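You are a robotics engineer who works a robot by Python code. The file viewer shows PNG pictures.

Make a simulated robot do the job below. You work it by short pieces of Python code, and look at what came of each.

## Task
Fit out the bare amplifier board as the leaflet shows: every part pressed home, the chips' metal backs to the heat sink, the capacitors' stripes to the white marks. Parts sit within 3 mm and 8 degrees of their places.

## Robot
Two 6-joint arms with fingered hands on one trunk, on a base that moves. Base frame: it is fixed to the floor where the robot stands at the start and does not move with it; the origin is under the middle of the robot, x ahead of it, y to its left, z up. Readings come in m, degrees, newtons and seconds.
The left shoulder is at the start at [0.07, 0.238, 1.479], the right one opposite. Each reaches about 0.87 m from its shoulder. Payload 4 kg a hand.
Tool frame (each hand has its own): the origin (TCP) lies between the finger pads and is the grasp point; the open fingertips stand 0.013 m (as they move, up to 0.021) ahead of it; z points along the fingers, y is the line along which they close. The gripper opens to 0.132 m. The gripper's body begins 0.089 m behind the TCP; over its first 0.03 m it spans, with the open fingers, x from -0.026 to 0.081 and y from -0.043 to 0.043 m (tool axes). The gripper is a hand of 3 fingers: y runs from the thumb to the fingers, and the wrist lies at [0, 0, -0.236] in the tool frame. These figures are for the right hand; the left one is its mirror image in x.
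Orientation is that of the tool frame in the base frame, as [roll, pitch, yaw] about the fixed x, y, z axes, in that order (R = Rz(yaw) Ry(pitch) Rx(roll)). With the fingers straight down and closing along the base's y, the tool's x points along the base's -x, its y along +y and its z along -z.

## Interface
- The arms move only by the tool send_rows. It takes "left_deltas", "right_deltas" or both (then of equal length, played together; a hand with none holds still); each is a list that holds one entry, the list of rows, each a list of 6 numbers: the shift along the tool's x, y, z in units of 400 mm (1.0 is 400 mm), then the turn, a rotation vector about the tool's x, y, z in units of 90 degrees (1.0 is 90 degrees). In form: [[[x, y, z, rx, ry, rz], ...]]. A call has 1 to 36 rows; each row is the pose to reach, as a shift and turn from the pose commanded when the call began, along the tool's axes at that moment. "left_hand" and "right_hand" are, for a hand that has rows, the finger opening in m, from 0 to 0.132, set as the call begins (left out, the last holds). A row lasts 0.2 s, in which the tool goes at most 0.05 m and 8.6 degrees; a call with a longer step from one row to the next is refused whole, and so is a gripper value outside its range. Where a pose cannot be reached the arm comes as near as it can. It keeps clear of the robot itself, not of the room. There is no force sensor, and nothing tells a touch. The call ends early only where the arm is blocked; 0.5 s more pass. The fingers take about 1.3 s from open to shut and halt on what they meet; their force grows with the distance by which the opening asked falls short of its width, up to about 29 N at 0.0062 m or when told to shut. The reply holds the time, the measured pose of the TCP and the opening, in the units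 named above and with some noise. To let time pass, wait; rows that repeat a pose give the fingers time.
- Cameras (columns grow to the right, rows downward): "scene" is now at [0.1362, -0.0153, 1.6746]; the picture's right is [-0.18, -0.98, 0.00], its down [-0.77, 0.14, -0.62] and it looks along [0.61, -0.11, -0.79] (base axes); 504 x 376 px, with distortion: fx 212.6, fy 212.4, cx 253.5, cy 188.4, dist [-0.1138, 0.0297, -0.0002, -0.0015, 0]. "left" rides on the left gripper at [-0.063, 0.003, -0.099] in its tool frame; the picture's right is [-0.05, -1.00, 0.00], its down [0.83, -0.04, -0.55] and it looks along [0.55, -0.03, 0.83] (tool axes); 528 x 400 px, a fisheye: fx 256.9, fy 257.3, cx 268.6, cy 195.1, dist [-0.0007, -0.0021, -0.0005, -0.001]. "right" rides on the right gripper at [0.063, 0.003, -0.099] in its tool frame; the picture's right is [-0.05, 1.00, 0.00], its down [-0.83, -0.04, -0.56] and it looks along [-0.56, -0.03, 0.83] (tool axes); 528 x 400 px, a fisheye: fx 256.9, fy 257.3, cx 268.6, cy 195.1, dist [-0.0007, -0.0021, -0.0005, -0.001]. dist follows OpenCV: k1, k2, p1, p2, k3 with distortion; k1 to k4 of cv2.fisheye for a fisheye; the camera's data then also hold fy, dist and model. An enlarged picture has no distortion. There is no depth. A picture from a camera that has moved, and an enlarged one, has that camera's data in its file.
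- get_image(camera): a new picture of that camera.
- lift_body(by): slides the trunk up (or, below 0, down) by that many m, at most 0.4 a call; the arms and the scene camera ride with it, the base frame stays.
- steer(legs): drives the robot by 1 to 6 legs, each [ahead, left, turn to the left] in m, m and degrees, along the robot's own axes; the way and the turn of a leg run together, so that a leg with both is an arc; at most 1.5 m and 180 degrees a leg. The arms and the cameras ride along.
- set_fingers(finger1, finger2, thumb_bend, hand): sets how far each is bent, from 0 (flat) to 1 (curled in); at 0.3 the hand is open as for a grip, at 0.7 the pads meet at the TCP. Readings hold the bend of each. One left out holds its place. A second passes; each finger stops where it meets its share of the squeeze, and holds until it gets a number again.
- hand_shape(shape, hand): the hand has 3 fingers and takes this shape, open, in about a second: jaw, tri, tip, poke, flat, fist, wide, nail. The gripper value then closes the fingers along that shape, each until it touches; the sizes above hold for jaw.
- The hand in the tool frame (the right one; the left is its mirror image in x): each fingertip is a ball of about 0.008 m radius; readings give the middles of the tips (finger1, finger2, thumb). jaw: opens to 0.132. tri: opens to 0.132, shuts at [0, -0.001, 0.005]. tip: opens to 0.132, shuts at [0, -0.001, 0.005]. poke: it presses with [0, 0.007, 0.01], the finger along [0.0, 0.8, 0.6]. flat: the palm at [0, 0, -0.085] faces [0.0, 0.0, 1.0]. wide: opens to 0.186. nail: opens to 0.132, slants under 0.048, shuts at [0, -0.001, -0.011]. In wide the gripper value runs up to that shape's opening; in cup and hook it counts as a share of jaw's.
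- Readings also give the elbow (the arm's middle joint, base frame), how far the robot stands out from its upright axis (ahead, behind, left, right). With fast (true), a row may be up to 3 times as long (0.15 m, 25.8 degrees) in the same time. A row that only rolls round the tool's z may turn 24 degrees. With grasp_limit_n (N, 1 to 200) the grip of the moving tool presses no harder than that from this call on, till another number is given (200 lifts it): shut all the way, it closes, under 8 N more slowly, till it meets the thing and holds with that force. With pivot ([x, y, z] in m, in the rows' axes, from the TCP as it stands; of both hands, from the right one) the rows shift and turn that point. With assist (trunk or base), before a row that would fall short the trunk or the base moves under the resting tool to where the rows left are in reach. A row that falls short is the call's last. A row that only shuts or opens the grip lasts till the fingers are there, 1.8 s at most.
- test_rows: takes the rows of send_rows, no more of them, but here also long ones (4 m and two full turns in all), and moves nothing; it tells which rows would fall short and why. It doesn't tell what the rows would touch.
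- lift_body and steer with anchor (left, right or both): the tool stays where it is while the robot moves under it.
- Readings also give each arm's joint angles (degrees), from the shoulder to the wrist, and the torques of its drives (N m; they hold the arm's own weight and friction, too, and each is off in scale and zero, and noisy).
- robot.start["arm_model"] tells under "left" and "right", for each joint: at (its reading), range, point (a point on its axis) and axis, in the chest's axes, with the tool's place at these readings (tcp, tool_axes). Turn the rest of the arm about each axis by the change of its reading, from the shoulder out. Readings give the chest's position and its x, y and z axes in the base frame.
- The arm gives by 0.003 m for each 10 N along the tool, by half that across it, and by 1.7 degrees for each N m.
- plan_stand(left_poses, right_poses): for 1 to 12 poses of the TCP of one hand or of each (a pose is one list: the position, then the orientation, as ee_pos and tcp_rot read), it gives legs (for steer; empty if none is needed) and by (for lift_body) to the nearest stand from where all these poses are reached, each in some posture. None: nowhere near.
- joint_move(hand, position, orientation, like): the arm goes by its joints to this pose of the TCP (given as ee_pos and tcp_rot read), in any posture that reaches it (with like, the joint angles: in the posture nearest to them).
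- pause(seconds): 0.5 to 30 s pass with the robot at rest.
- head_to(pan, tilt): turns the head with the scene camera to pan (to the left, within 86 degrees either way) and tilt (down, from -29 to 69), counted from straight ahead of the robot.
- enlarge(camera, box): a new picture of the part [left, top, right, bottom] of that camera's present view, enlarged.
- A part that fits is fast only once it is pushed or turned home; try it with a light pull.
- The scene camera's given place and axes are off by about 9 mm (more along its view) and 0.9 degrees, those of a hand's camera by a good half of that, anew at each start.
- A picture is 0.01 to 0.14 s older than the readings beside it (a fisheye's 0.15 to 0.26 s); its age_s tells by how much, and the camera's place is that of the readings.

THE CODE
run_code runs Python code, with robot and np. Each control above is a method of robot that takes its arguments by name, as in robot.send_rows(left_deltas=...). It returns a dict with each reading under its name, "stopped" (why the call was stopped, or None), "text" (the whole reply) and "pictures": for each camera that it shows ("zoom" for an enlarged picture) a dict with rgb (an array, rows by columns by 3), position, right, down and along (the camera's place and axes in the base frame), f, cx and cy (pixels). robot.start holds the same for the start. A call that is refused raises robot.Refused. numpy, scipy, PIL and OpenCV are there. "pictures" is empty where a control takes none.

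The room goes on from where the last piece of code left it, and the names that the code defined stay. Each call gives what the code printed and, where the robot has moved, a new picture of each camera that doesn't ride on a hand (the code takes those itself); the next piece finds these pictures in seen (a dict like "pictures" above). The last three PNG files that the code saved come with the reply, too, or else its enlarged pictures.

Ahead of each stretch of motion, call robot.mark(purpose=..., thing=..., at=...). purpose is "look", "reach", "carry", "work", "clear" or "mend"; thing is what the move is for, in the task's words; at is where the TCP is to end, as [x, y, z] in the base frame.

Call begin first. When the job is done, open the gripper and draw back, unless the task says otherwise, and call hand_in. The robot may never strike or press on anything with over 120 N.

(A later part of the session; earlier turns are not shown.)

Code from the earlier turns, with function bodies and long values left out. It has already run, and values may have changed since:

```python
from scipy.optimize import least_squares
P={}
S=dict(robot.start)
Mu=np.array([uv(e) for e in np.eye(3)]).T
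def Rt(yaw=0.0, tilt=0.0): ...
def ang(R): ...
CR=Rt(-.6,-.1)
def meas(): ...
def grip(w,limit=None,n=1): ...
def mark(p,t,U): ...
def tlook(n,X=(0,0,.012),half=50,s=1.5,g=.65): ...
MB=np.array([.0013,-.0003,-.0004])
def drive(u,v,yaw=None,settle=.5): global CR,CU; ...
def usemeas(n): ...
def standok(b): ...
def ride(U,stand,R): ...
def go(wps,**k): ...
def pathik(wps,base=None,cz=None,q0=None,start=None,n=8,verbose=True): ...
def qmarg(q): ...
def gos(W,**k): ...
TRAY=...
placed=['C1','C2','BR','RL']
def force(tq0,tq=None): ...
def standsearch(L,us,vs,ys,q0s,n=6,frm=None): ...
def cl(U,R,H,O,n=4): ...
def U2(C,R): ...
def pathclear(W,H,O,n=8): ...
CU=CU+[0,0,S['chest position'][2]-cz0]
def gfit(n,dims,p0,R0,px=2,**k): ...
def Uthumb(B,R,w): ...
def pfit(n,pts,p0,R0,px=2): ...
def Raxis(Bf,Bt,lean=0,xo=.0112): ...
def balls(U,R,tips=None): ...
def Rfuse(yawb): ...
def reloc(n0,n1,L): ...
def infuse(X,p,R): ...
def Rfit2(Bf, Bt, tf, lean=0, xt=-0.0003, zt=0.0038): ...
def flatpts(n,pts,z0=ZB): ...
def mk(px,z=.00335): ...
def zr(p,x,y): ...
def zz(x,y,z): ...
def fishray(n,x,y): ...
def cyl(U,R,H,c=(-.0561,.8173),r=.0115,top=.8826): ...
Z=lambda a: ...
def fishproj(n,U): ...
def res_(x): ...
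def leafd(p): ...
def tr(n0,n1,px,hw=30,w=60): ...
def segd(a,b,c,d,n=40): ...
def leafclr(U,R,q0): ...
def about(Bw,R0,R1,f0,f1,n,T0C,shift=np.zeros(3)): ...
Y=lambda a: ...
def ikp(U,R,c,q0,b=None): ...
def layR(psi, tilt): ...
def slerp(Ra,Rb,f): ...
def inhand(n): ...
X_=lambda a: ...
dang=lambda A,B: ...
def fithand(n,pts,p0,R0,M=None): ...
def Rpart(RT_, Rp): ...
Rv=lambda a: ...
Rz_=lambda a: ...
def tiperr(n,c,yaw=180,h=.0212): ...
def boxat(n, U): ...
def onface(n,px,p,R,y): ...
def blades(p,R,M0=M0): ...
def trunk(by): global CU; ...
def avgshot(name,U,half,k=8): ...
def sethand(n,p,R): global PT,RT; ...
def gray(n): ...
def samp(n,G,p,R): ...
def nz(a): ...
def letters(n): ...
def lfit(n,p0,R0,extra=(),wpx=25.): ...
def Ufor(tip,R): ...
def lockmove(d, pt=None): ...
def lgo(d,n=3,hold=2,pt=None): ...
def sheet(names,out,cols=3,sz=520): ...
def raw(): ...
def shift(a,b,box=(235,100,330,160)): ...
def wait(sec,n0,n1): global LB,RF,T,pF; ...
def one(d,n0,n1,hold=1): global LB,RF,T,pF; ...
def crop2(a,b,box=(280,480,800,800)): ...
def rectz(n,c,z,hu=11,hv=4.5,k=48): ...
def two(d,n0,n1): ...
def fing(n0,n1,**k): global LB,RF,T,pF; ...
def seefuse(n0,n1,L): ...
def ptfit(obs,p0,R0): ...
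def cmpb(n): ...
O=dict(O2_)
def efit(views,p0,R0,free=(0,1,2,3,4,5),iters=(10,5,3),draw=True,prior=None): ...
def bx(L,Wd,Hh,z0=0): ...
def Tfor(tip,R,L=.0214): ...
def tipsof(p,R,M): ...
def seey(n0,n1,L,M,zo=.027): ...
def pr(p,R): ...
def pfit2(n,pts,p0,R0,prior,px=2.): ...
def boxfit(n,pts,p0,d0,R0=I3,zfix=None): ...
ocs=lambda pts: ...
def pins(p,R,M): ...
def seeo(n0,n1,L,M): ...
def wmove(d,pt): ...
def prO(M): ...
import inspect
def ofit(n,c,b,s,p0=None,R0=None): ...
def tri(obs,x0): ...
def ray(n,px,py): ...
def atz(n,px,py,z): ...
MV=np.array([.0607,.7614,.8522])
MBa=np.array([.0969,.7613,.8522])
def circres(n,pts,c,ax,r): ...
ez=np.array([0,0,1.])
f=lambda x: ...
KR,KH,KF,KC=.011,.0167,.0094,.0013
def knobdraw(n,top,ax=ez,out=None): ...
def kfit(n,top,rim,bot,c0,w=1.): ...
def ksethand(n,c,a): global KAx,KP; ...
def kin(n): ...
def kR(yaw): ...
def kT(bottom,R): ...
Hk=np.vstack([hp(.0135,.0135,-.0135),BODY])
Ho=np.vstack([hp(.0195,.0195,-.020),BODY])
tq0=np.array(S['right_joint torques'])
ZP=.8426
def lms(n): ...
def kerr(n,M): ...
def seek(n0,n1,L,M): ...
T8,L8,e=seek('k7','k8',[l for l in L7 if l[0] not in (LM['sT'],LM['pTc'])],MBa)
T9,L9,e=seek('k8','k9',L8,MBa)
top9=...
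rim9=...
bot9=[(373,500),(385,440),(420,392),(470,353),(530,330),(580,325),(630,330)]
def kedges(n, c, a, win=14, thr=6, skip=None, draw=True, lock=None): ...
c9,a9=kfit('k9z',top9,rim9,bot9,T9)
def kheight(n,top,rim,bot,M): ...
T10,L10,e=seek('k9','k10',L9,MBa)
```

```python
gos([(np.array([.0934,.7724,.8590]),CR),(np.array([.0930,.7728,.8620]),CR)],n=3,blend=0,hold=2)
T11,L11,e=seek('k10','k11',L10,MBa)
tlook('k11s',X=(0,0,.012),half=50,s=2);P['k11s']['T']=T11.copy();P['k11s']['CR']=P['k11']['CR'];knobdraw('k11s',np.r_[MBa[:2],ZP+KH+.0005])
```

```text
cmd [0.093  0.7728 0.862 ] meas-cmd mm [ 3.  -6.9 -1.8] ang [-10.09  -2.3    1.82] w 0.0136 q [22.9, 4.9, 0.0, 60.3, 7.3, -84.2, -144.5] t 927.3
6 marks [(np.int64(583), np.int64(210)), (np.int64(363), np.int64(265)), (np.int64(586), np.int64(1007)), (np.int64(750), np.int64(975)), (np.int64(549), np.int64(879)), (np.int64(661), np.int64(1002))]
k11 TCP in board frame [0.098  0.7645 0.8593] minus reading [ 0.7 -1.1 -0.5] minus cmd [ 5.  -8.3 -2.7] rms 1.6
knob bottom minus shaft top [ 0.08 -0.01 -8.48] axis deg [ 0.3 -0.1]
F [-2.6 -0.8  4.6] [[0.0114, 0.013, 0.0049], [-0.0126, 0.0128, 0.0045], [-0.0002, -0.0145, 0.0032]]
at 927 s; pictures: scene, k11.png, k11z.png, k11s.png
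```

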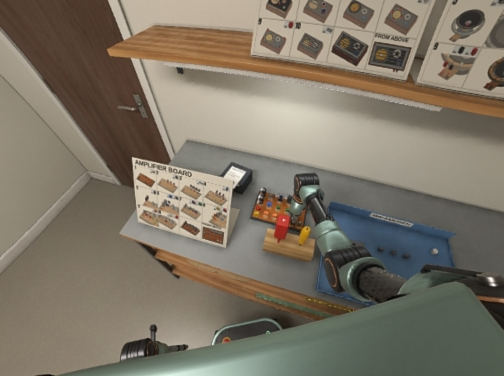

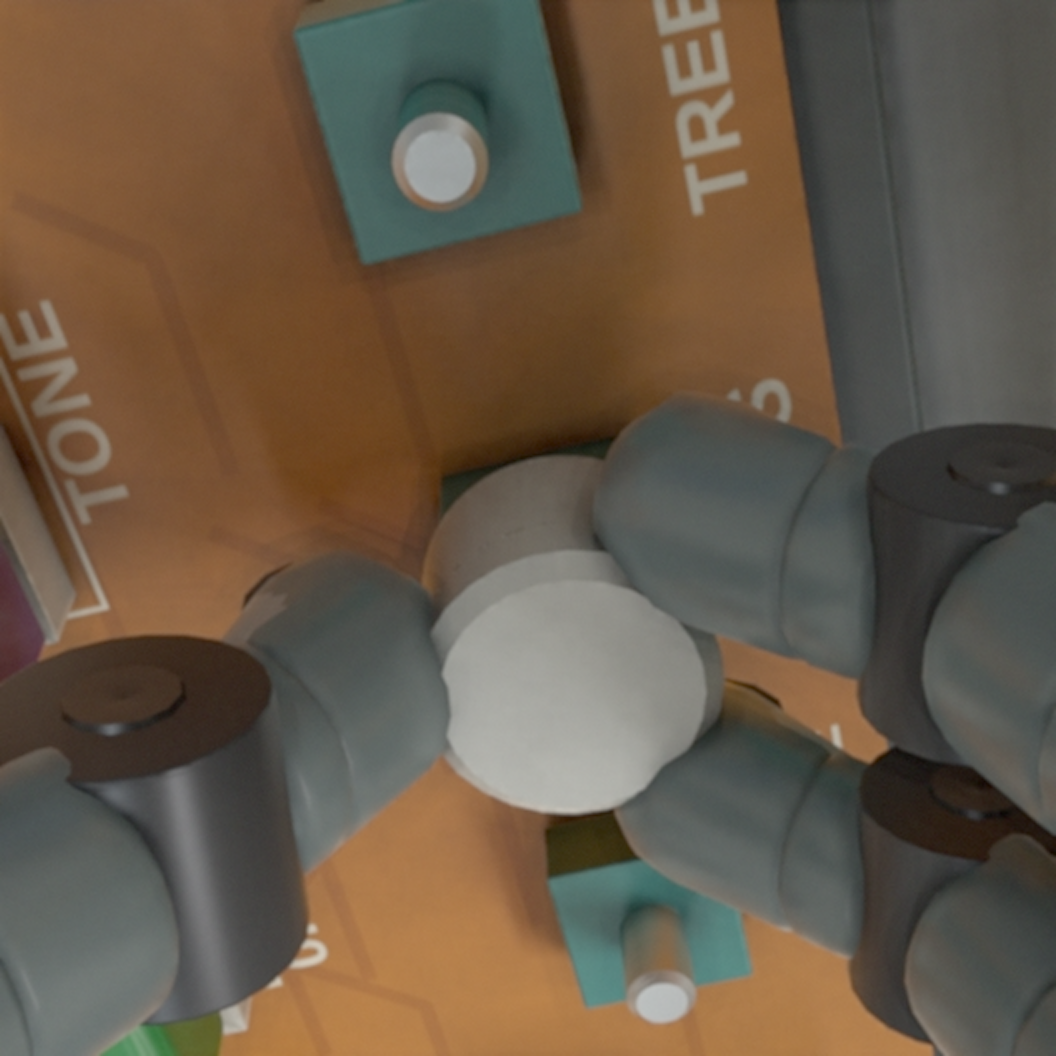

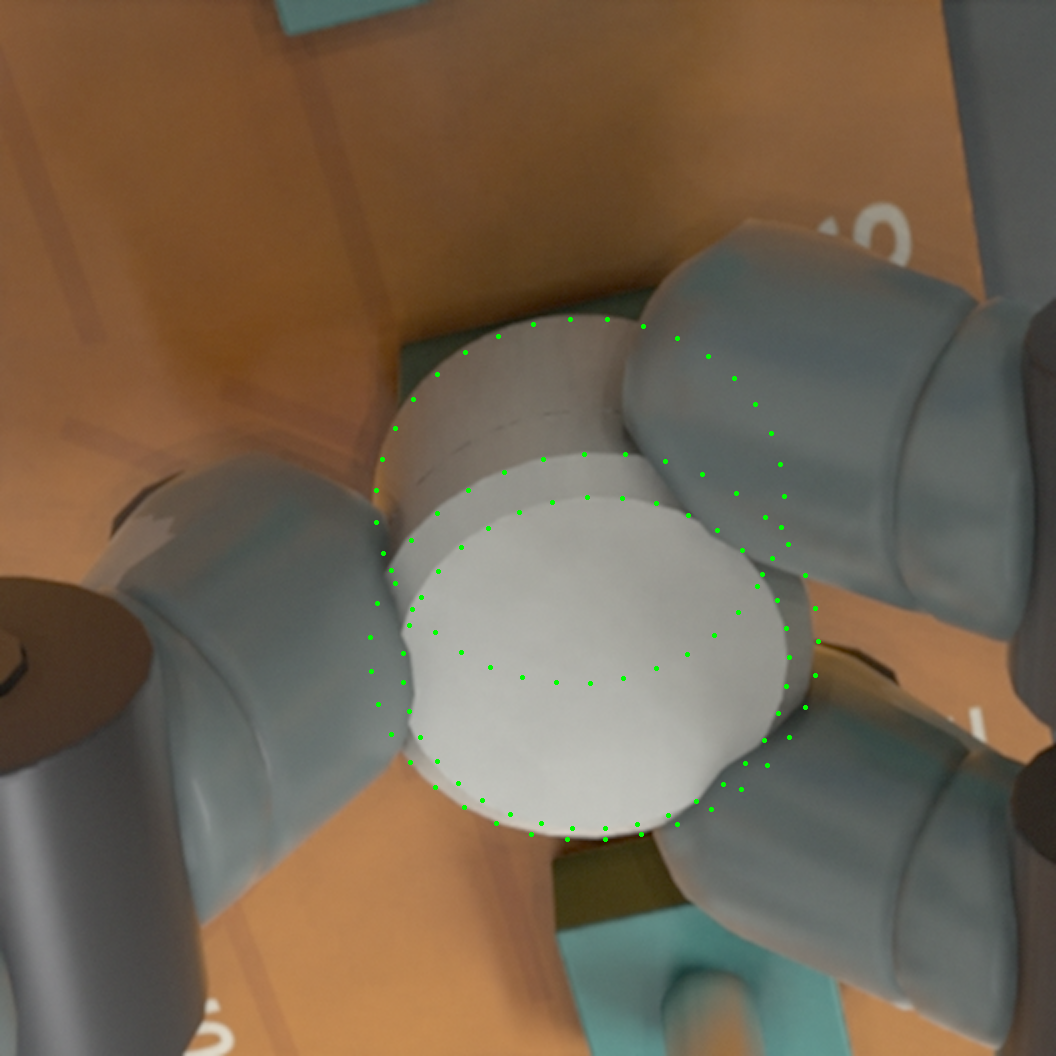

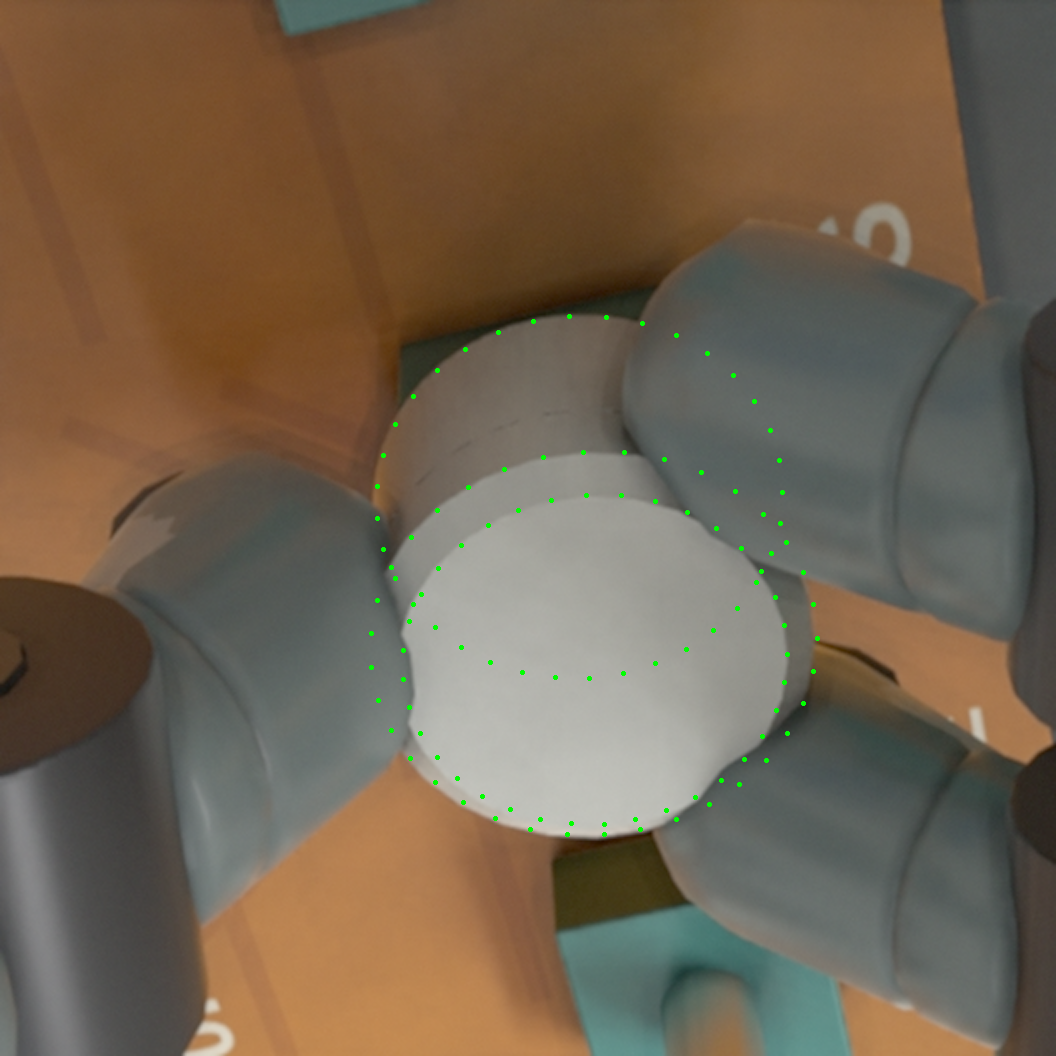

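```python
placed.append('KB');O['BASS']=((MBa[0]-.011,MBa[1]-.011,.8),(MBa[0]+.011,MBa[1]+.011,.860))
cz=S['chest position'][2]
KRd=np.array([.7419,.665,.8412]);KB2=np.array([.7271,.8014,.8412])
qt=[-40,60,0,88,61,-45,-154];qb=[30,-2,0,45,-3,-76,-150]
us=np.arange(.14,.42,.02);vs=np.arange(.17,.25,.015);ys=[10,15,20,25,30,35]
print('red+VOL');standsearch([(KRd+[0,.007,0],Rt(-25,0)),(KRd+[0,.007,.04],Rt(-25,0)),(np.array([.058,.771,.85]),Rt(-10,0))],us,vs,ys,[qt,qt,qb],n=3)
print('whiteB+TREB');standsearch([(KB2+[0,.007,0],Rt(-35,0)),(KB2+[0,.007,.04],Rt(-35,0)),(np.array([.13,.771,.85]),Rt(-20,0))],us,vs,ys,[qt,qt,qb],n=3)
print('red');standsearch([(KRd+[0,.007,0],Rt(-25,0)),(KRd+[0,.007,.04],Rt(-25,0))],us,vs,ys,[qt,qt],n=4)
print('whiteB');standsearch([(KB2+[0,.007,0],Rt(-35,0)),(KB2+[0,.007,.04],Rt(-35,0))],us,vs,ys,[qt,qt],n=4)
print('VOL');standsearch([(np.array([.058,.771,.85]),Rt(-10,0)),(np.array([.058,.771,.89]),Rt(-10,0))],us,vs,ys,[qb,qb],n=4,frm=np.array([.36,.19,25]))
print('TREB');standsearch([(np.array([.13,.771,.85]),Rt(-20,0)),(np.array([.13,.771,.89]),Rt(-20,0))],us,vs,ys,[qb,qb],n=4,frm=np.array([.36,.19,25]))
```

```text
red+VOL
0.9 [5.7 4.1 8.3] [ 0.24   0.185 35.   ] [[-43.0, 62.0, 0.0, 58.0, 96.0, -41.0, -166.0], [-62.0, 75.0, 0.0, 68.0, 116.0, -31.0, -166.0], [41.0, -5.0, 0.0, 29.0, -4.0, -70.0, -131.0]]
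-0.7 [3.2 8.3 1.7] [ 0.22   0.185 30.   ] [[-30.0, 59.0, 0.0, 53.0, 86.0, -48.0, -169.0], [-46.0, 70.0, 0.0, 64.0, 99.0, -42.0, -164.0], [47.0, -8.0, 0.0, 17.0, -6.0, -64.0, -132.0]]
-101.4 [  1.3   7.5 -99. ] [ 0.22  0.17 30.  ] [[-25.0, 58.0, 0.0, 49.0, 83.0, -51.0, -171.0], [-39.0, 68.0, 0.0, 60.0, 95.0, -46.0, -165.0], [50.0, -7.0, 0.0, 11.0, -5.0, -60.0, -132.0]]
whiteB+TREB
-104.8 [  5.3  16.4 -99. ] [ 0.32   0.215 10.   ] [[39.0, 25.0, 0.0, 20.0, 22.0, -64.0, -161.0], [30.0, 28.0, 0.0, 43.0, 24.0, -77.0, -156.0], [49.0, -23.0, 0.0, 8.0, -8.0, -51.0, -129.0]]
red
6.8 [ 9.8 16.4] [ 0.24   0.185 25.   ] [[-21.0, 56.0, 0.0, 58.0, 72.0, -54.0, -162.0], [-33.0, 66.0, 0.0, 68.0, 81.0, -51.0, -156.0]]
6.8 [12.7 18.6] [ 0.26  0.17 30.  ] [[-29.0, 59.0, 0.0, 60.0, 78.0, -50.0, -159.0], [-43.0, 70.0, 0.0, 69.0, 90.0, -44.0, -153.0]]
6.8 [14.7 16.9] [ 0.26   0.185 30.   ] [[-34.0, 60.0, 0.0, 63.0, 80.0, -47.0, -157.0], [-49.0, 73.0, 0.0, 73.0, 94.0, -39.0, -152.0]]
6.7 [12.4 19.1] [ 0.26  0.17 25.  ] [[-18.0, 54.0, 0.0, 59.0, 67.0, -57.0, -160.0], [-28.0, 63.0, 0.0, 69.0, 75.0, -55.0, -153.0]]
whiteB
-0.5 [ 5.3 16.4] [ 0.32   0.215 10.   ] [[39.0, 25.0, 0.0, 20.0, 22.0, -64.0, -161.0], [30.0, 28.0, 0.0, 43.0, 24.0, -77.0, -156.0]]
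VOL
6.4 [10.6 10.4] [ 0.22  0.17 35.  ] [[40.0, -2.0, 0.0, 30.0, -2.0, -70.0, -133.0], [35.0, -3.0, 0.0, 46.0, -2.0, -82.0, -133.0]]
6.0 [11.2 11. ] [ 0.2    0.185 35.   ] [[31.0, -2.0, 0.0, 45.0, -2.0, -76.0, -134.0], [29.0, -2.0, 0.0, 57.0, -2.0, -86.0, -134.0]]
6.0 [12.1 12. ] [ 0.2   0.17 35.  ] [[35.0, -1.0, 0.0, 38.0, -1.0, -74.0, -134.0], [32.0, -1.0, 0.0, 52.0, -1.0, -84.0, -134.0]]
5.8 [9.7 9.4] [ 0.22   0.185 35.   ] [[35.0, -3.0, 0.0, 38.0, -3.0, -74.0, -132.0], [32.0, -4.0, 0.0, 52.0, -3.0, -84.0, -133.0]]
TREB
6.8 [10.7 10.5] [ 0.22   0.185 30.   ] [[29.0, -2.0, 0.0, 49.0, -2.0, -78.0, -128.0], [26.0, -3.0, 0.0, 60.0, -2.0, -87.0, -129.0]]
6.8 [13.9 14. ] [ 0.24   0.185 35.   ] [[26.0, 1.0, 0.0, 53.0, 1.0, -79.0, -126.0], [24.0, 1.0, 0.0, 63.0, 1.0, -88.0, -125.0]]
6.8 [11.5 11.4] [ 0.22  0.17 30.  ] [[33.0, -1.0, 0.0, 43.0, -1.0, -76.0, -129.0], [30.0, -2.0, 0.0, 55.0, -1.0, -85.0, -129.0]]
6.8 [9.9 9.6] [ 0.24  0.17 30.  ] [[36.0, -3.0, 0.0, 37.0, -3.0, -73.0, -127.0], [32.0, -3.0, 0.0, 51.0, -3.0, -83.0, -128.0]]
at 927 s; pictures: none, as the robot has not moved
```

```python
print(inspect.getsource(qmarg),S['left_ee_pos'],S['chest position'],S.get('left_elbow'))
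cz0=S['chest position'][2]
us=np.arange(.22,.32,.01);vs=[.17,.18,.19];ys=[25,30,35,40]
Lw=[(KB2+[0,.007,0],Rt(-40,0)),(np.array([.13,.771,.85]),Rt(-20,0))]
Lr=[(KRd+[0,.007,0],Rt(-30,0)),(KRd+[0,.007,.028],Rt(-30,0)),(np.array([.058,.771,.85]),Rt(-10,0))]
for cz in (1.449,1.41,1.38):
    print('cz',cz,'white');standsearch(Lw,us,vs,ys,[[20,35,0,40,30,-70,-160],qb],n=2)
    print('red');standsearch(Lr,us,vs,ys,[qt,qt,qb],n=2)
cz=cz0
```

```text
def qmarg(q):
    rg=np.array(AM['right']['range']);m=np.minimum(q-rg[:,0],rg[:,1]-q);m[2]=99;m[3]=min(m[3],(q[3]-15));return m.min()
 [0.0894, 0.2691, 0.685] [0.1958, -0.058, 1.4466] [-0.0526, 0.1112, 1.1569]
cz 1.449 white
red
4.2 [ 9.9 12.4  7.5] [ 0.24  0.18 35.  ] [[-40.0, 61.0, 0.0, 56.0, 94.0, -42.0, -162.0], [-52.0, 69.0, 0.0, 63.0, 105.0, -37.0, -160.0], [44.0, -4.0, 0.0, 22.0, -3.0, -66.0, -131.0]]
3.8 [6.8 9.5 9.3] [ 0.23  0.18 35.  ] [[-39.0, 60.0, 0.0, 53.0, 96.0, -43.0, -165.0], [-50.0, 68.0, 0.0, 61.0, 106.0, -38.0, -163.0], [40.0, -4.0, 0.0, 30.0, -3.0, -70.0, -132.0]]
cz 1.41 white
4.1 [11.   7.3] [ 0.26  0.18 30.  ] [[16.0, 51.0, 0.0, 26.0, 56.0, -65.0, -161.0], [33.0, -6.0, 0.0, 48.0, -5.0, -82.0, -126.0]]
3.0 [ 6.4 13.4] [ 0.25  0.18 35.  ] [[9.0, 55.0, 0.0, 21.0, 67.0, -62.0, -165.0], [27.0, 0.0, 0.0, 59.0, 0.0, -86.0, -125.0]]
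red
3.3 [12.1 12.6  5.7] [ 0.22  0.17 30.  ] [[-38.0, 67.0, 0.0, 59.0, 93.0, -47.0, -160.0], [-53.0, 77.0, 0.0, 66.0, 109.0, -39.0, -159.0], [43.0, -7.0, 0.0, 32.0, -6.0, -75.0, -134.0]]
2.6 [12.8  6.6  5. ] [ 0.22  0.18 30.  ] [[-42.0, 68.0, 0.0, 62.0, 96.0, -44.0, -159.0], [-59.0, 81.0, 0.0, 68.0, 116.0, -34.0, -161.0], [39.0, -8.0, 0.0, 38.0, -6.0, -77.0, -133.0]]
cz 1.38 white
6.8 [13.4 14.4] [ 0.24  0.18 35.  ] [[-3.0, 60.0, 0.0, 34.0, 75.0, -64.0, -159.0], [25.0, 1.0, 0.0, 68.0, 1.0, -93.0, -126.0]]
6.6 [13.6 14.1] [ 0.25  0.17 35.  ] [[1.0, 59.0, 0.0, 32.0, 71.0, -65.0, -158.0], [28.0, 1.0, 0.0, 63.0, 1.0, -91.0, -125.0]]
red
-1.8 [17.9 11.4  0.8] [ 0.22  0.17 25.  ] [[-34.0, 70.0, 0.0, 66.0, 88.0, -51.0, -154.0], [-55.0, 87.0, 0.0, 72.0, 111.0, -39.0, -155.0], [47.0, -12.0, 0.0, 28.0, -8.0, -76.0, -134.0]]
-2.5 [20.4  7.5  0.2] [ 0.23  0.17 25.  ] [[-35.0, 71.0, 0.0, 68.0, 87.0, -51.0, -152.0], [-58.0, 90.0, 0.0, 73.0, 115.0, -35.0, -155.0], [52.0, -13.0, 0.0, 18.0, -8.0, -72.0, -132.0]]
at 927 s; pictures: none, as the robot has not moved
```

```python
ST=(.237,.18,35);print(standok(np.array(ST)))
mark('clear','first white knob',[.098,.763,.90])
gos([(np.array([.0934,.7712,.8600]),CR)],grip=.0195,n=1,hold=2)
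print(force(tq0),S['right_fingertips'])
Rr=Rt(-30,0);Tg=np.r_[KRd[:2],.8418]-Mu@Rr@[0,.0022,0];Uh=Tg+[-.001,.006,.029]
Ur,Rr0=ride(Uh,ST,Rr);print(Ur,ang(Rr0))
W=[(CU+[0,0,.045],CR),(np.array([.22,.79,.915]),Rt(-20,0)),(np.array([.47,.70,.89]),Rr0),(Ur,Rr0)]
pathik(W,n=4);print(go(W,test=True,step=.04,blend=.03)[:200])
tlook('k12',X=(0,0,.012),half=50,s=2)
```

```text
True
cmd [0.0934 0.7712 0.86  ] meas-cmd mm [ 1.7 -7.3  0. ] ang [-10.09  -2.28   1.98] w 0.0189 q [22.7, 4.9, 0.0, 60.6, 7.4, -84.2, -144.5] t 928.7
[ 1.3 -1.9  1.1] [[0.0119, 0.0158, 0.0053], [-0.0126, 0.0161, 0.0048], [-0.0006, -0.0164, 0.0026]]
[0.667  0.5994 0.8708] [-36.8   0.    0. ]
 at [0.093 0.771 0.905] q [  24.    5.    0.   66.    8.  -92. -144.] err 0.0 clr 0.081 elbow [0.236 0.496 1.169]
 at [0.22  0.79  0.915] q [  16.   21.    0.   75.   20.  -92. -137.] err 0.0 clr 0.131 elbow [0.333 0.495 1.169]
 at [0.47 0.7  0.89] q [ -24.   59.    0.   83.   62.  -62. -122.] err 0.0 clr 0.284 elbow [0.545 0.437 1.286]
 at [0.667 0.599 0.871] q [ -52.   69.    0.   63.  106.  -37. -161.] err 0.0 clr 0.468 elbow [0.581 0.421 1.355]
 min [ -52.    5.    0.   58.    7.  -93. -161.] max [  25.   72.    0.   85.  106.  -37. -122.] maxstep 15.0 err 0.0 clr 0.06
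every row is in reach
right fingertips at the last pose, as now bent (base frame): [[0.727, -0.497, 0.861], [0.736, -0.475, 0.861], [0.762, -0.498, 0.863]]
at 929 s; pictures: scene, k12.png
```

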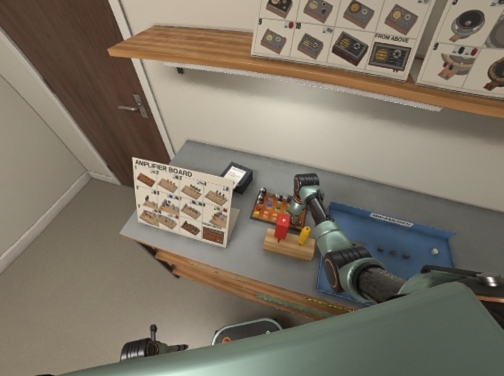

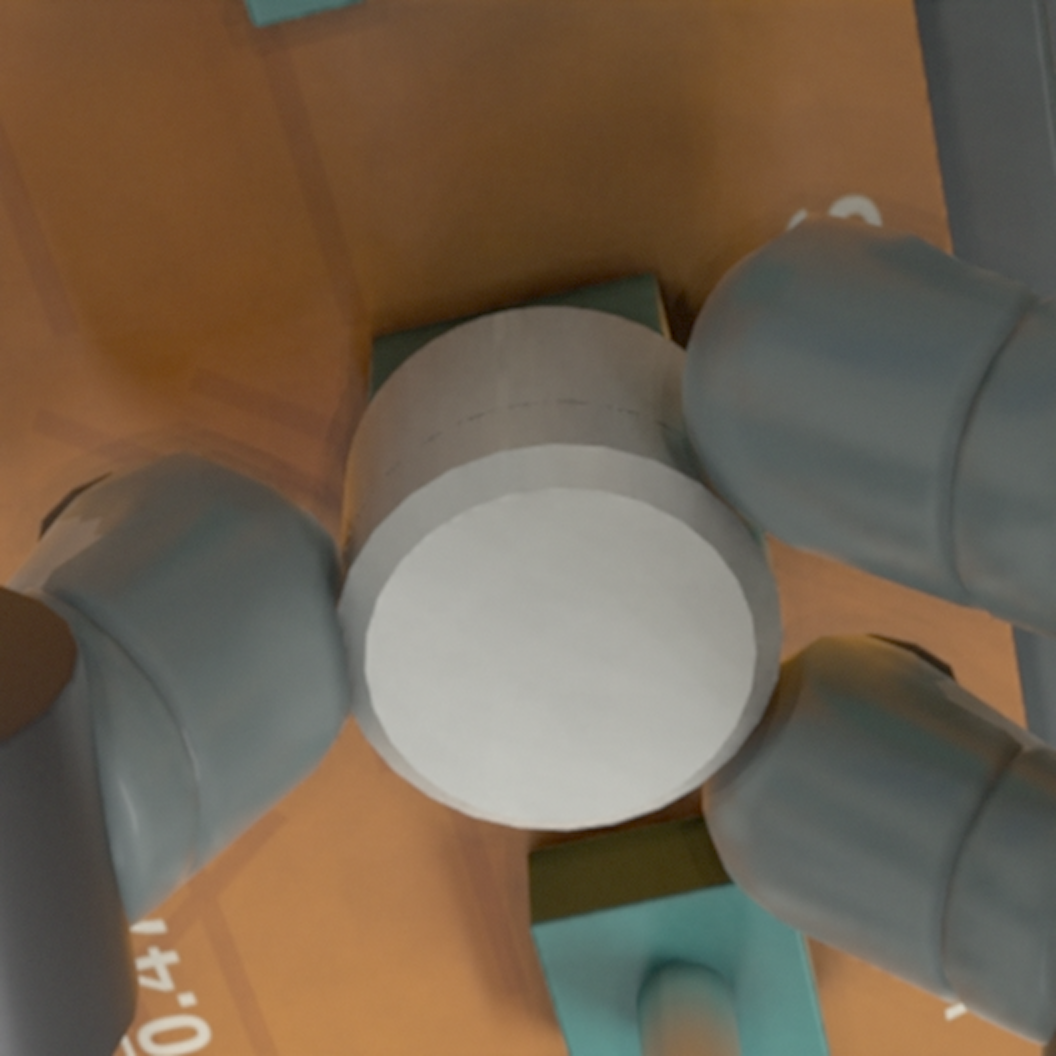

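```python
gos([(CU+[0,0,.03],CR)],grip=.0235,n=3,hold=0);print(S['right_fingertips'])
mark('reach','red knob',Tg)
W=[(np.array([.13,.778,.91]),CR),(np.array([.22,.79,.915]),Rt(-20,0)),(np.array([.47,.70,.89]),Rr0),(Ur,Rr0)]
gos(W,grip=.027,step=.04,blend=.04,hold=0)
drive(*ST)
tlook('r1',X=(0,0,.035),half=50,s=2);usemeas('r1');P['r1']['T']=meas()[0]+MB;print(P['r1']['T'],S['right_fingertips'])
```

```text
cmd [0.0934 0.7712 0.89  ] meas-cmd mm [-0.3 -7.2 -0.3] ang [-10.04  -2.31   1.95] w 0.0239 q [21.9, 5.1, 0.0, 67.1, 7.5, -90.0, -143.7] t 930.3
[[0.0118, 0.0196, 0.0048], [-0.0128, 0.0197, 0.0047], [0.0005, -0.0202, 0.0044]]
cmd [0.667  0.5994 0.8708] meas-cmd mm [ 3.7 -7.  -5.1] ang [-36.62   0.19   0.38] w 0.027 q [-54.2, 69.2, 0.0, 63.5, 108.4, -34.8, -162.3] t 934.8
base [ 0.2376  0.182  34.9   ] cmd [0.7434 0.674  0.8708] meas-cmd mm [ 6.5 -6.8 -5.9] ang [-29.98   0.17   0.51] w 0.027 q [-54.3, 69.2, 0.0, 63.6, 108.5, -34.7, -162.2] t 936.7
[0.7512 0.667  0.8645] [[0.0117, 0.0213, 0.005], [-0.0125, 0.0211, 0.0045], [-0.0003, -0.0215, 0.0048]]
at 937 s; pictures: scene, r1.png
```

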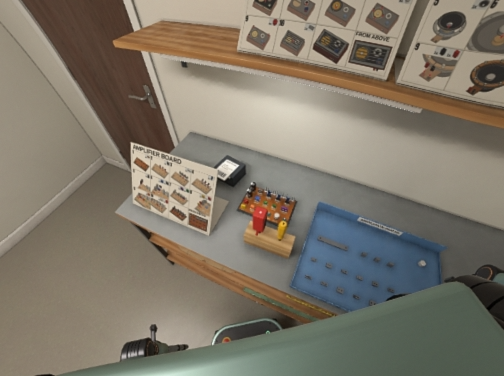

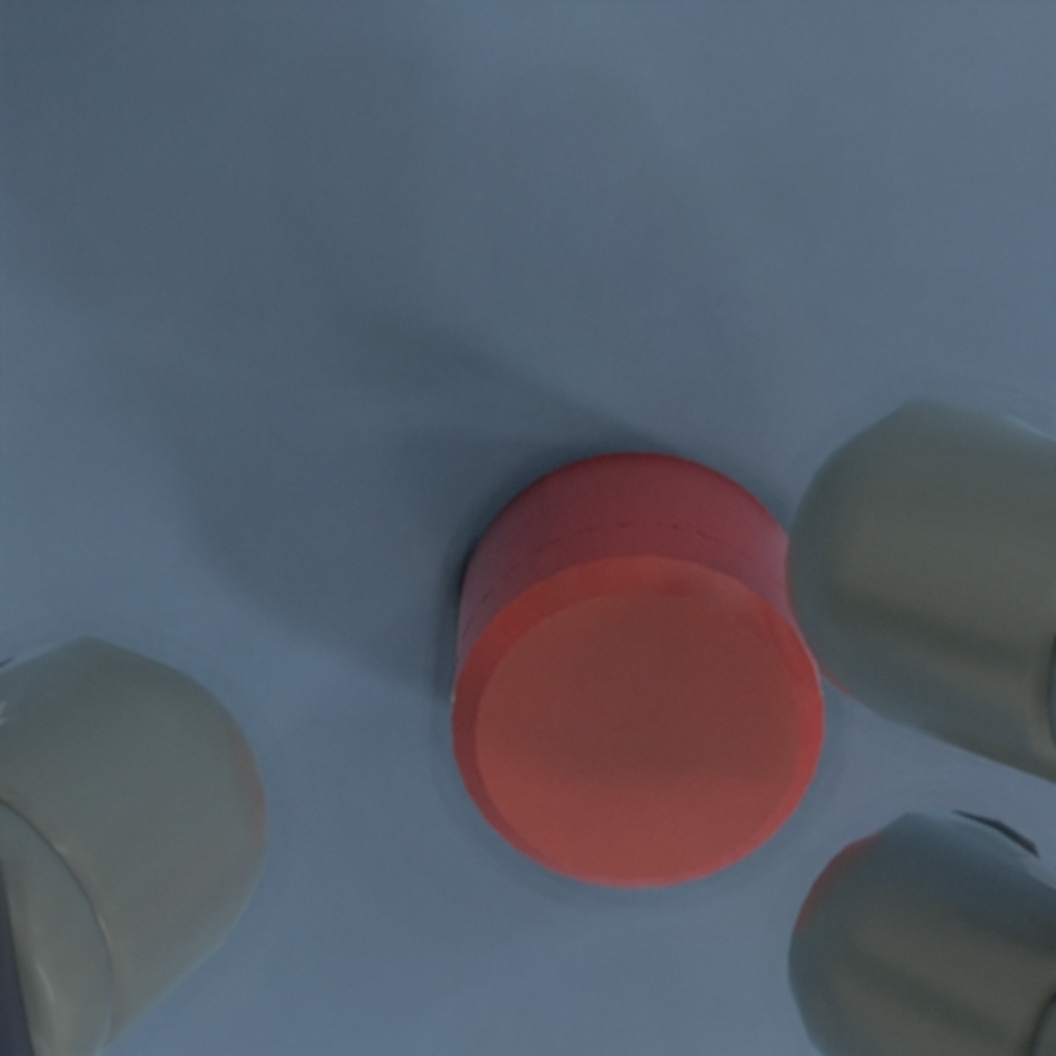

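```python
top=[(476,730),(490,678),(530,628),(580,600),(640,589),(700,600),(755,630),(790,680),(801,735),(780,800),(490,795),(530,843)]
rim=[(451,725),(462,665),(495,617),(550,577),(600,559),(645,555),(700,564),(750,588),(800,637),(821,690),(823,730),(805,795),(760,845),(700,877),(640,887),(570,877),(510,843),(468,790)]
bot=[(463,585),(480,543),(520,494),(570,464),(635,451),(700,463),(750,492),(785,532)]
def kfloor(n,top,rim,bot):
    f=lambda x:1000*np.r_[circres(n,top,np.r_[x[:2],.8245+x[2]],ez,x[4]),circres(n,rim,np.r_[x[:2],.8245+x[2]-x[5]],ez,x[3]),circres(n,bot,np.r_[x[:2],.8245],ez,x[3])]
    s=least_squares(f,[*P[n]['T'][:2],.0167,.011,.0094,.0013],x_scale=.001);print('free size',s.x,np.sqrt((s.fun**2).mean()))
    g=lambda x:1000*np.r_[circres(n,top,x,ez,KF),circres(n,rim,x-ez*KC,ez,KR),circres(n,bot,x-ez*KH,ez,KR)]
    t=least_squares(g,np.r_[s.x[:2],.8412],x_scale=.001);print('known size',t.x,np.sqrt((t.fun**2).mean()));return t.x
c=kfloor('r1',top,rim,bot)
Tg=c+[0,0,.0012]-Mu@Rr@[0,.0025,0];d=Tg-P['r1']['T'];print(Tg,d)
```

```text
free size [0.7419 0.6653 0.0168 0.011  0.0095 0.0013] 0.04574621374101316
known size [0.7422 0.6652 0.8418] 0.07359537093520692
[0.7434 0.6673 0.843 ] [-0.0077  0.0004 -0.0215]
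at 937 s; pictures: none, as the robot has not moved
```

```python
KRd=c.copy();d=d+[0,0,.001]
gos([(CU+d*[1,1,.15],CR),(CU+d,CR)],n=4,blend=.003,hold=2)
tlook('r2',X=(0,0,.012),half=50,s=2);usemeas('r2');P['r2']['T']=meas()[0]+MB;print(P['r2']['T']-Tg);knobdraw('r2',KRd)
```

```text
cmd [0.7356 0.6744 0.8503] meas-cmd mm [ 5.4 -5.9 -5.3] ang [-30.     0.21   0.46] w 0.027 q [-46.0, 63.5, 0.0, 60.3, 98.5, -38.6, -160.6] t 938.0
[-0.0011  0.0009  0.0016]
at 938 s; pictures: scene, r2.png
```

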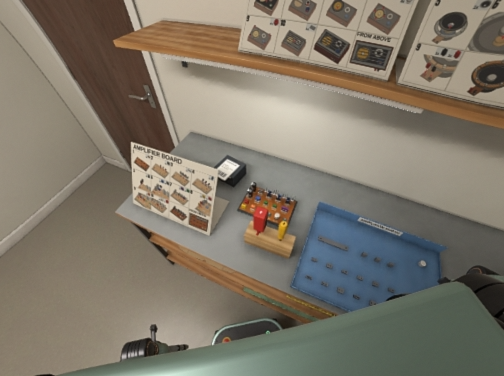

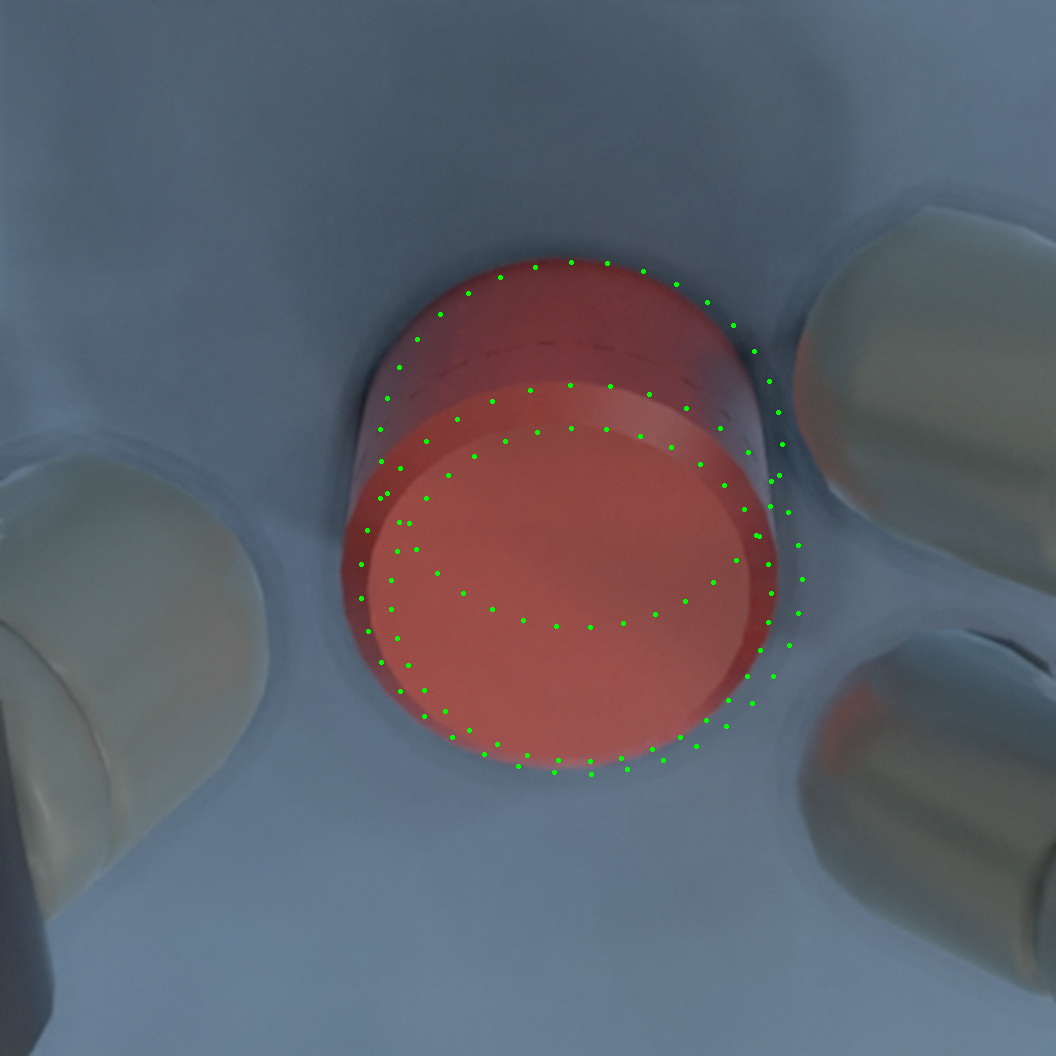

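```python
gos([(CU+[.001,-.0006,-.003],CR)],n=1,hold=1)
grip(.011,limit=200,n=3)
tlook('r3',X=(0,0,.012),half=50,s=2);usemeas('r3');P['r3']['T']=meas()[0]+MB;print(P['r3']['T']-KRd)
```

```text
cmd [0.7366 0.6738 0.8473] meas-cmd mm [ 5.  -6.2 -5.1] ang [-29.97   0.23   0.5 ] w 0.027 q [-45.2, 62.8, 0.0, 59.5, 98.1, -38.9, -161.2] t 938.8
cmd [0.7366 0.6738 0.8473] meas-cmd mm [ 5.1 -6.3 -5.2] ang [-29.97   0.23   0.5 ] w 0.016 q [-45.2, 62.8, 0.0, 59.5, 98.1, -38.9, -161.2] t 940.5
tips [[0.0121, 0.0148, 0.0034], [-0.0121, 0.0145, 0.0052], [-0.0003, -0.0148, 0.0034]] [0.67, 0.67, 0.65]
[ 0.0008  0.0021 -0.0001]
at 941 s; pictures: scene, r3.png
```

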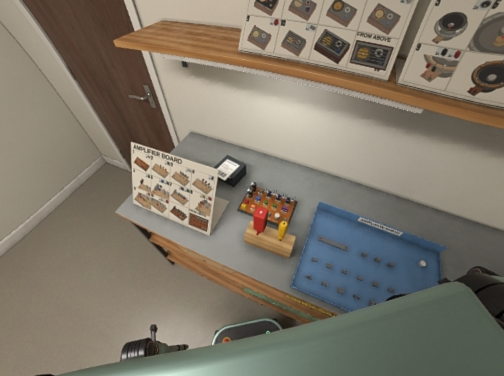

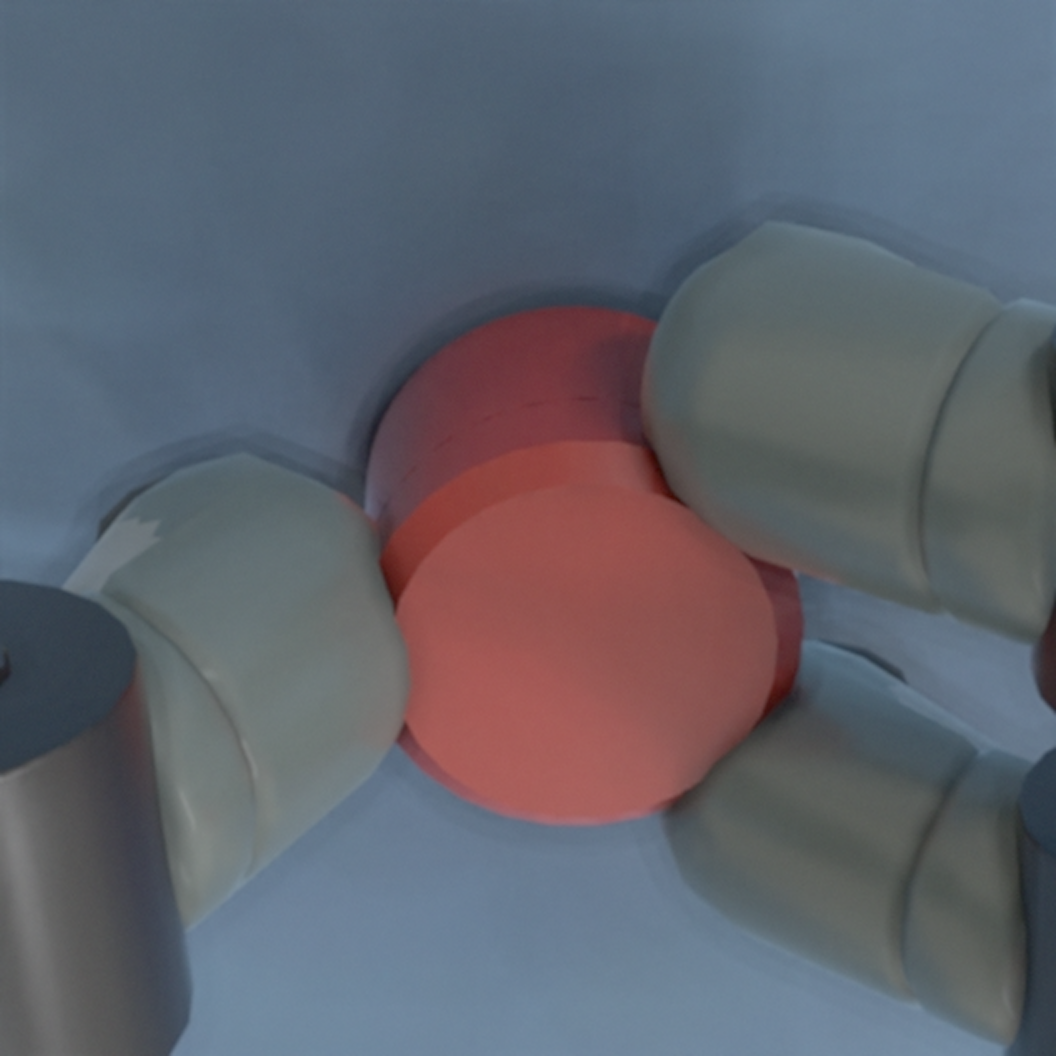

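```python
top=[(398,610),(430,555),(480,512),(530,490),(580,484),(640,491),(755,570),(777,635),(768,705),(410,725),(450,775),(500,803)]
rim=[(381,557),(420,505),(470,468),(530,445),(585,439),(640,444),(793,572),(804,630),(795,685),(398,742),(440,782),(500,813),(575,826),(640,817)]
bot=[(365,490),(376,430),(410,380),(460,338),(520,313),(575,306),(640,316)]
c,a=kfit('r3',top,rim,bot,P['r3']['T']);ksethand('r3',c,a)
Rg=kR(-5);print(ang(Rg));Th=kT(MV+[0,0,.008],Rg);Uh=Th-[.002,-.0085,.002]
Ob={k:v for k,v in O.items() if k not in('VOL','potVOL')}
for Hh in (Hk,Ho): print(cl(Th+[0,0,-.0166],Rg,Hh,Ob,3))
W=[(CU+[-.004,.002,.022],CR),(np.array([.58,.765,.885]),Rt(-28,0)),(np.array([.40,.79,.90]),Rt(-18,0)),(np.array([.20,.79,.915]),Rg),(Uh+[.006,0,.028],Rg),(Uh,Rg)]
pathik(W,n=4);print(pathclear(W[1:],Hk,{**O,**TRAY}));print(go(W,test=True,step=.04,blend=.03,hold=2)[:300])
```

```text
r3 top [0.7416 0.6648 0.8417] axis [-0.036 -0.032  0.999] rms mm 0.086 sd [0.08 0.05 0.17 0.16 0.24]
in tool [-0.      0.0028 -0.0001] [-0.024  0.045 -0.999]
[-4.9989 -2.4883  1.5091]
BASS:6.8#21 F2:9.0#5 O2:9.9#42
F2:3.5#4 BASS:8.8#21 O2:11.1#42
 at [0.733 0.676 0.869] q [ -53.   70.    0.   65.  105.  -36. -157.] err 0.0 clr 0.533 elbow [0.679 0.491 1.358]
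 at [0.58  0.765 0.885] q [ -24.   61.    0.   75.   68.  -59. -132.] err 0.0 clr 0.398 elbow [0.643 0.505 1.292]
 at [0.4  0.79 0.9 ] q [  -1.   38.    0.   82.   39.  -84. -132.] err 0.0 clr 0.249 elbow [0.54  0.512 1.195]
 at [0.2   0.79  0.915] q [  21.   12.    0.   72.   14.  -94. -144.] err 0.0 clr 0.134 elbow [0.366 0.526 1.163]
 at [0.065 0.773 0.903] q [  35.   -3.    0.   49.    0.  -85. -138.] err 0.0 clr 0.084 elbow [0.26  0.535 1.201]
 at [0.059 0.773 0.875] q [  38.   -3.    0.   38.    0.  -77. -138.] err 0.0 clr 0.068 elbow [0.25  0.546 1.214]
 min [ -53.   -3.    0.   38.    0.  -94. -159.] max [  38.   71.    0.   82.  105.  -36. -129.] maxstep 10.0 err 0.0 clr 0.068
[(9.9, 'F2:9.9#0'), (12.1, 'F2:12.1#0'), (14.5, 'F2:14.5#0')]
every row is in reach
right fingertips at the last pose, as now bent (base frame): [[0.743, 0.122, 0.87], [0.739, 0.145, 0.87], [0.77, 0.139, 0.87]]
at 941 s; pictures: scene
```

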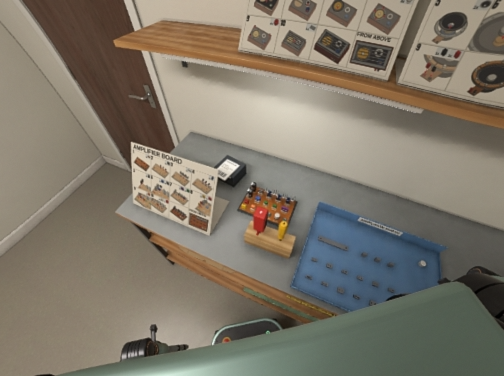

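```python
Uh=Th-[.002,-.0085,0];W[-1]=(Uh,Rg)
mark('carry','red knob',Th+[0,0,-.012])
gos(W,step=.04,blend=.025,hold=2);tq0=np.array(S['right_joint torques']);print(S['right_fingertips'])
tlook('r5',X=(0,0,.022),half=70,s=2);usemeas('r5');P['r5']['T']=meas()[0]+MB;print(P['r5']['T']-Th);lms('r5')
m='r5z';tlook(m,X=(0,0,.012),half=50,s=2);usemeas(m);P[m]['T']=P['r5']['T'].copy();P[m]['CR']=P['r5']['CR'];knobdraw(m,*kin(m))
```

```text
cmd [0.059  0.7727 0.8767] meas-cmd mm [ 5.6 -7.5 -0.8] ang [-5.04 -2.18  1.85] w 0.0159 q [33.9, -3.8, 0.0, 45.8, -0.4, -80.2, -138.0] t 946.1
[[0.0116, 0.0136, 0.0038], [-0.012, 0.0127, 0.0035], [0.0001, -0.0143, 0.003]]
[ 0.0049  0.0007 -0.0012]
O1b [ 726. 1027.]; O1c [ 570. 1047.]; O2a [715. 927.]; O2d [552. 948.]; F1a [278. 942.]; O2b [694. 744.]; O2c [519. 768.]; Ta [ 23. 135.]; F2b [105. 362.]; F2a [176. 600.]; pVa [665. 605.]; pVb [646. 443.]; pVc [462. 469.]; pVd [491. 630.]; sV [571. 591.]; pBa [619. 204.]; pBc [381.  21.]; pBd [420. 234.]; sB [506. 150.];
at 946 s; pictures: scene, r5.png, r5z.png
```

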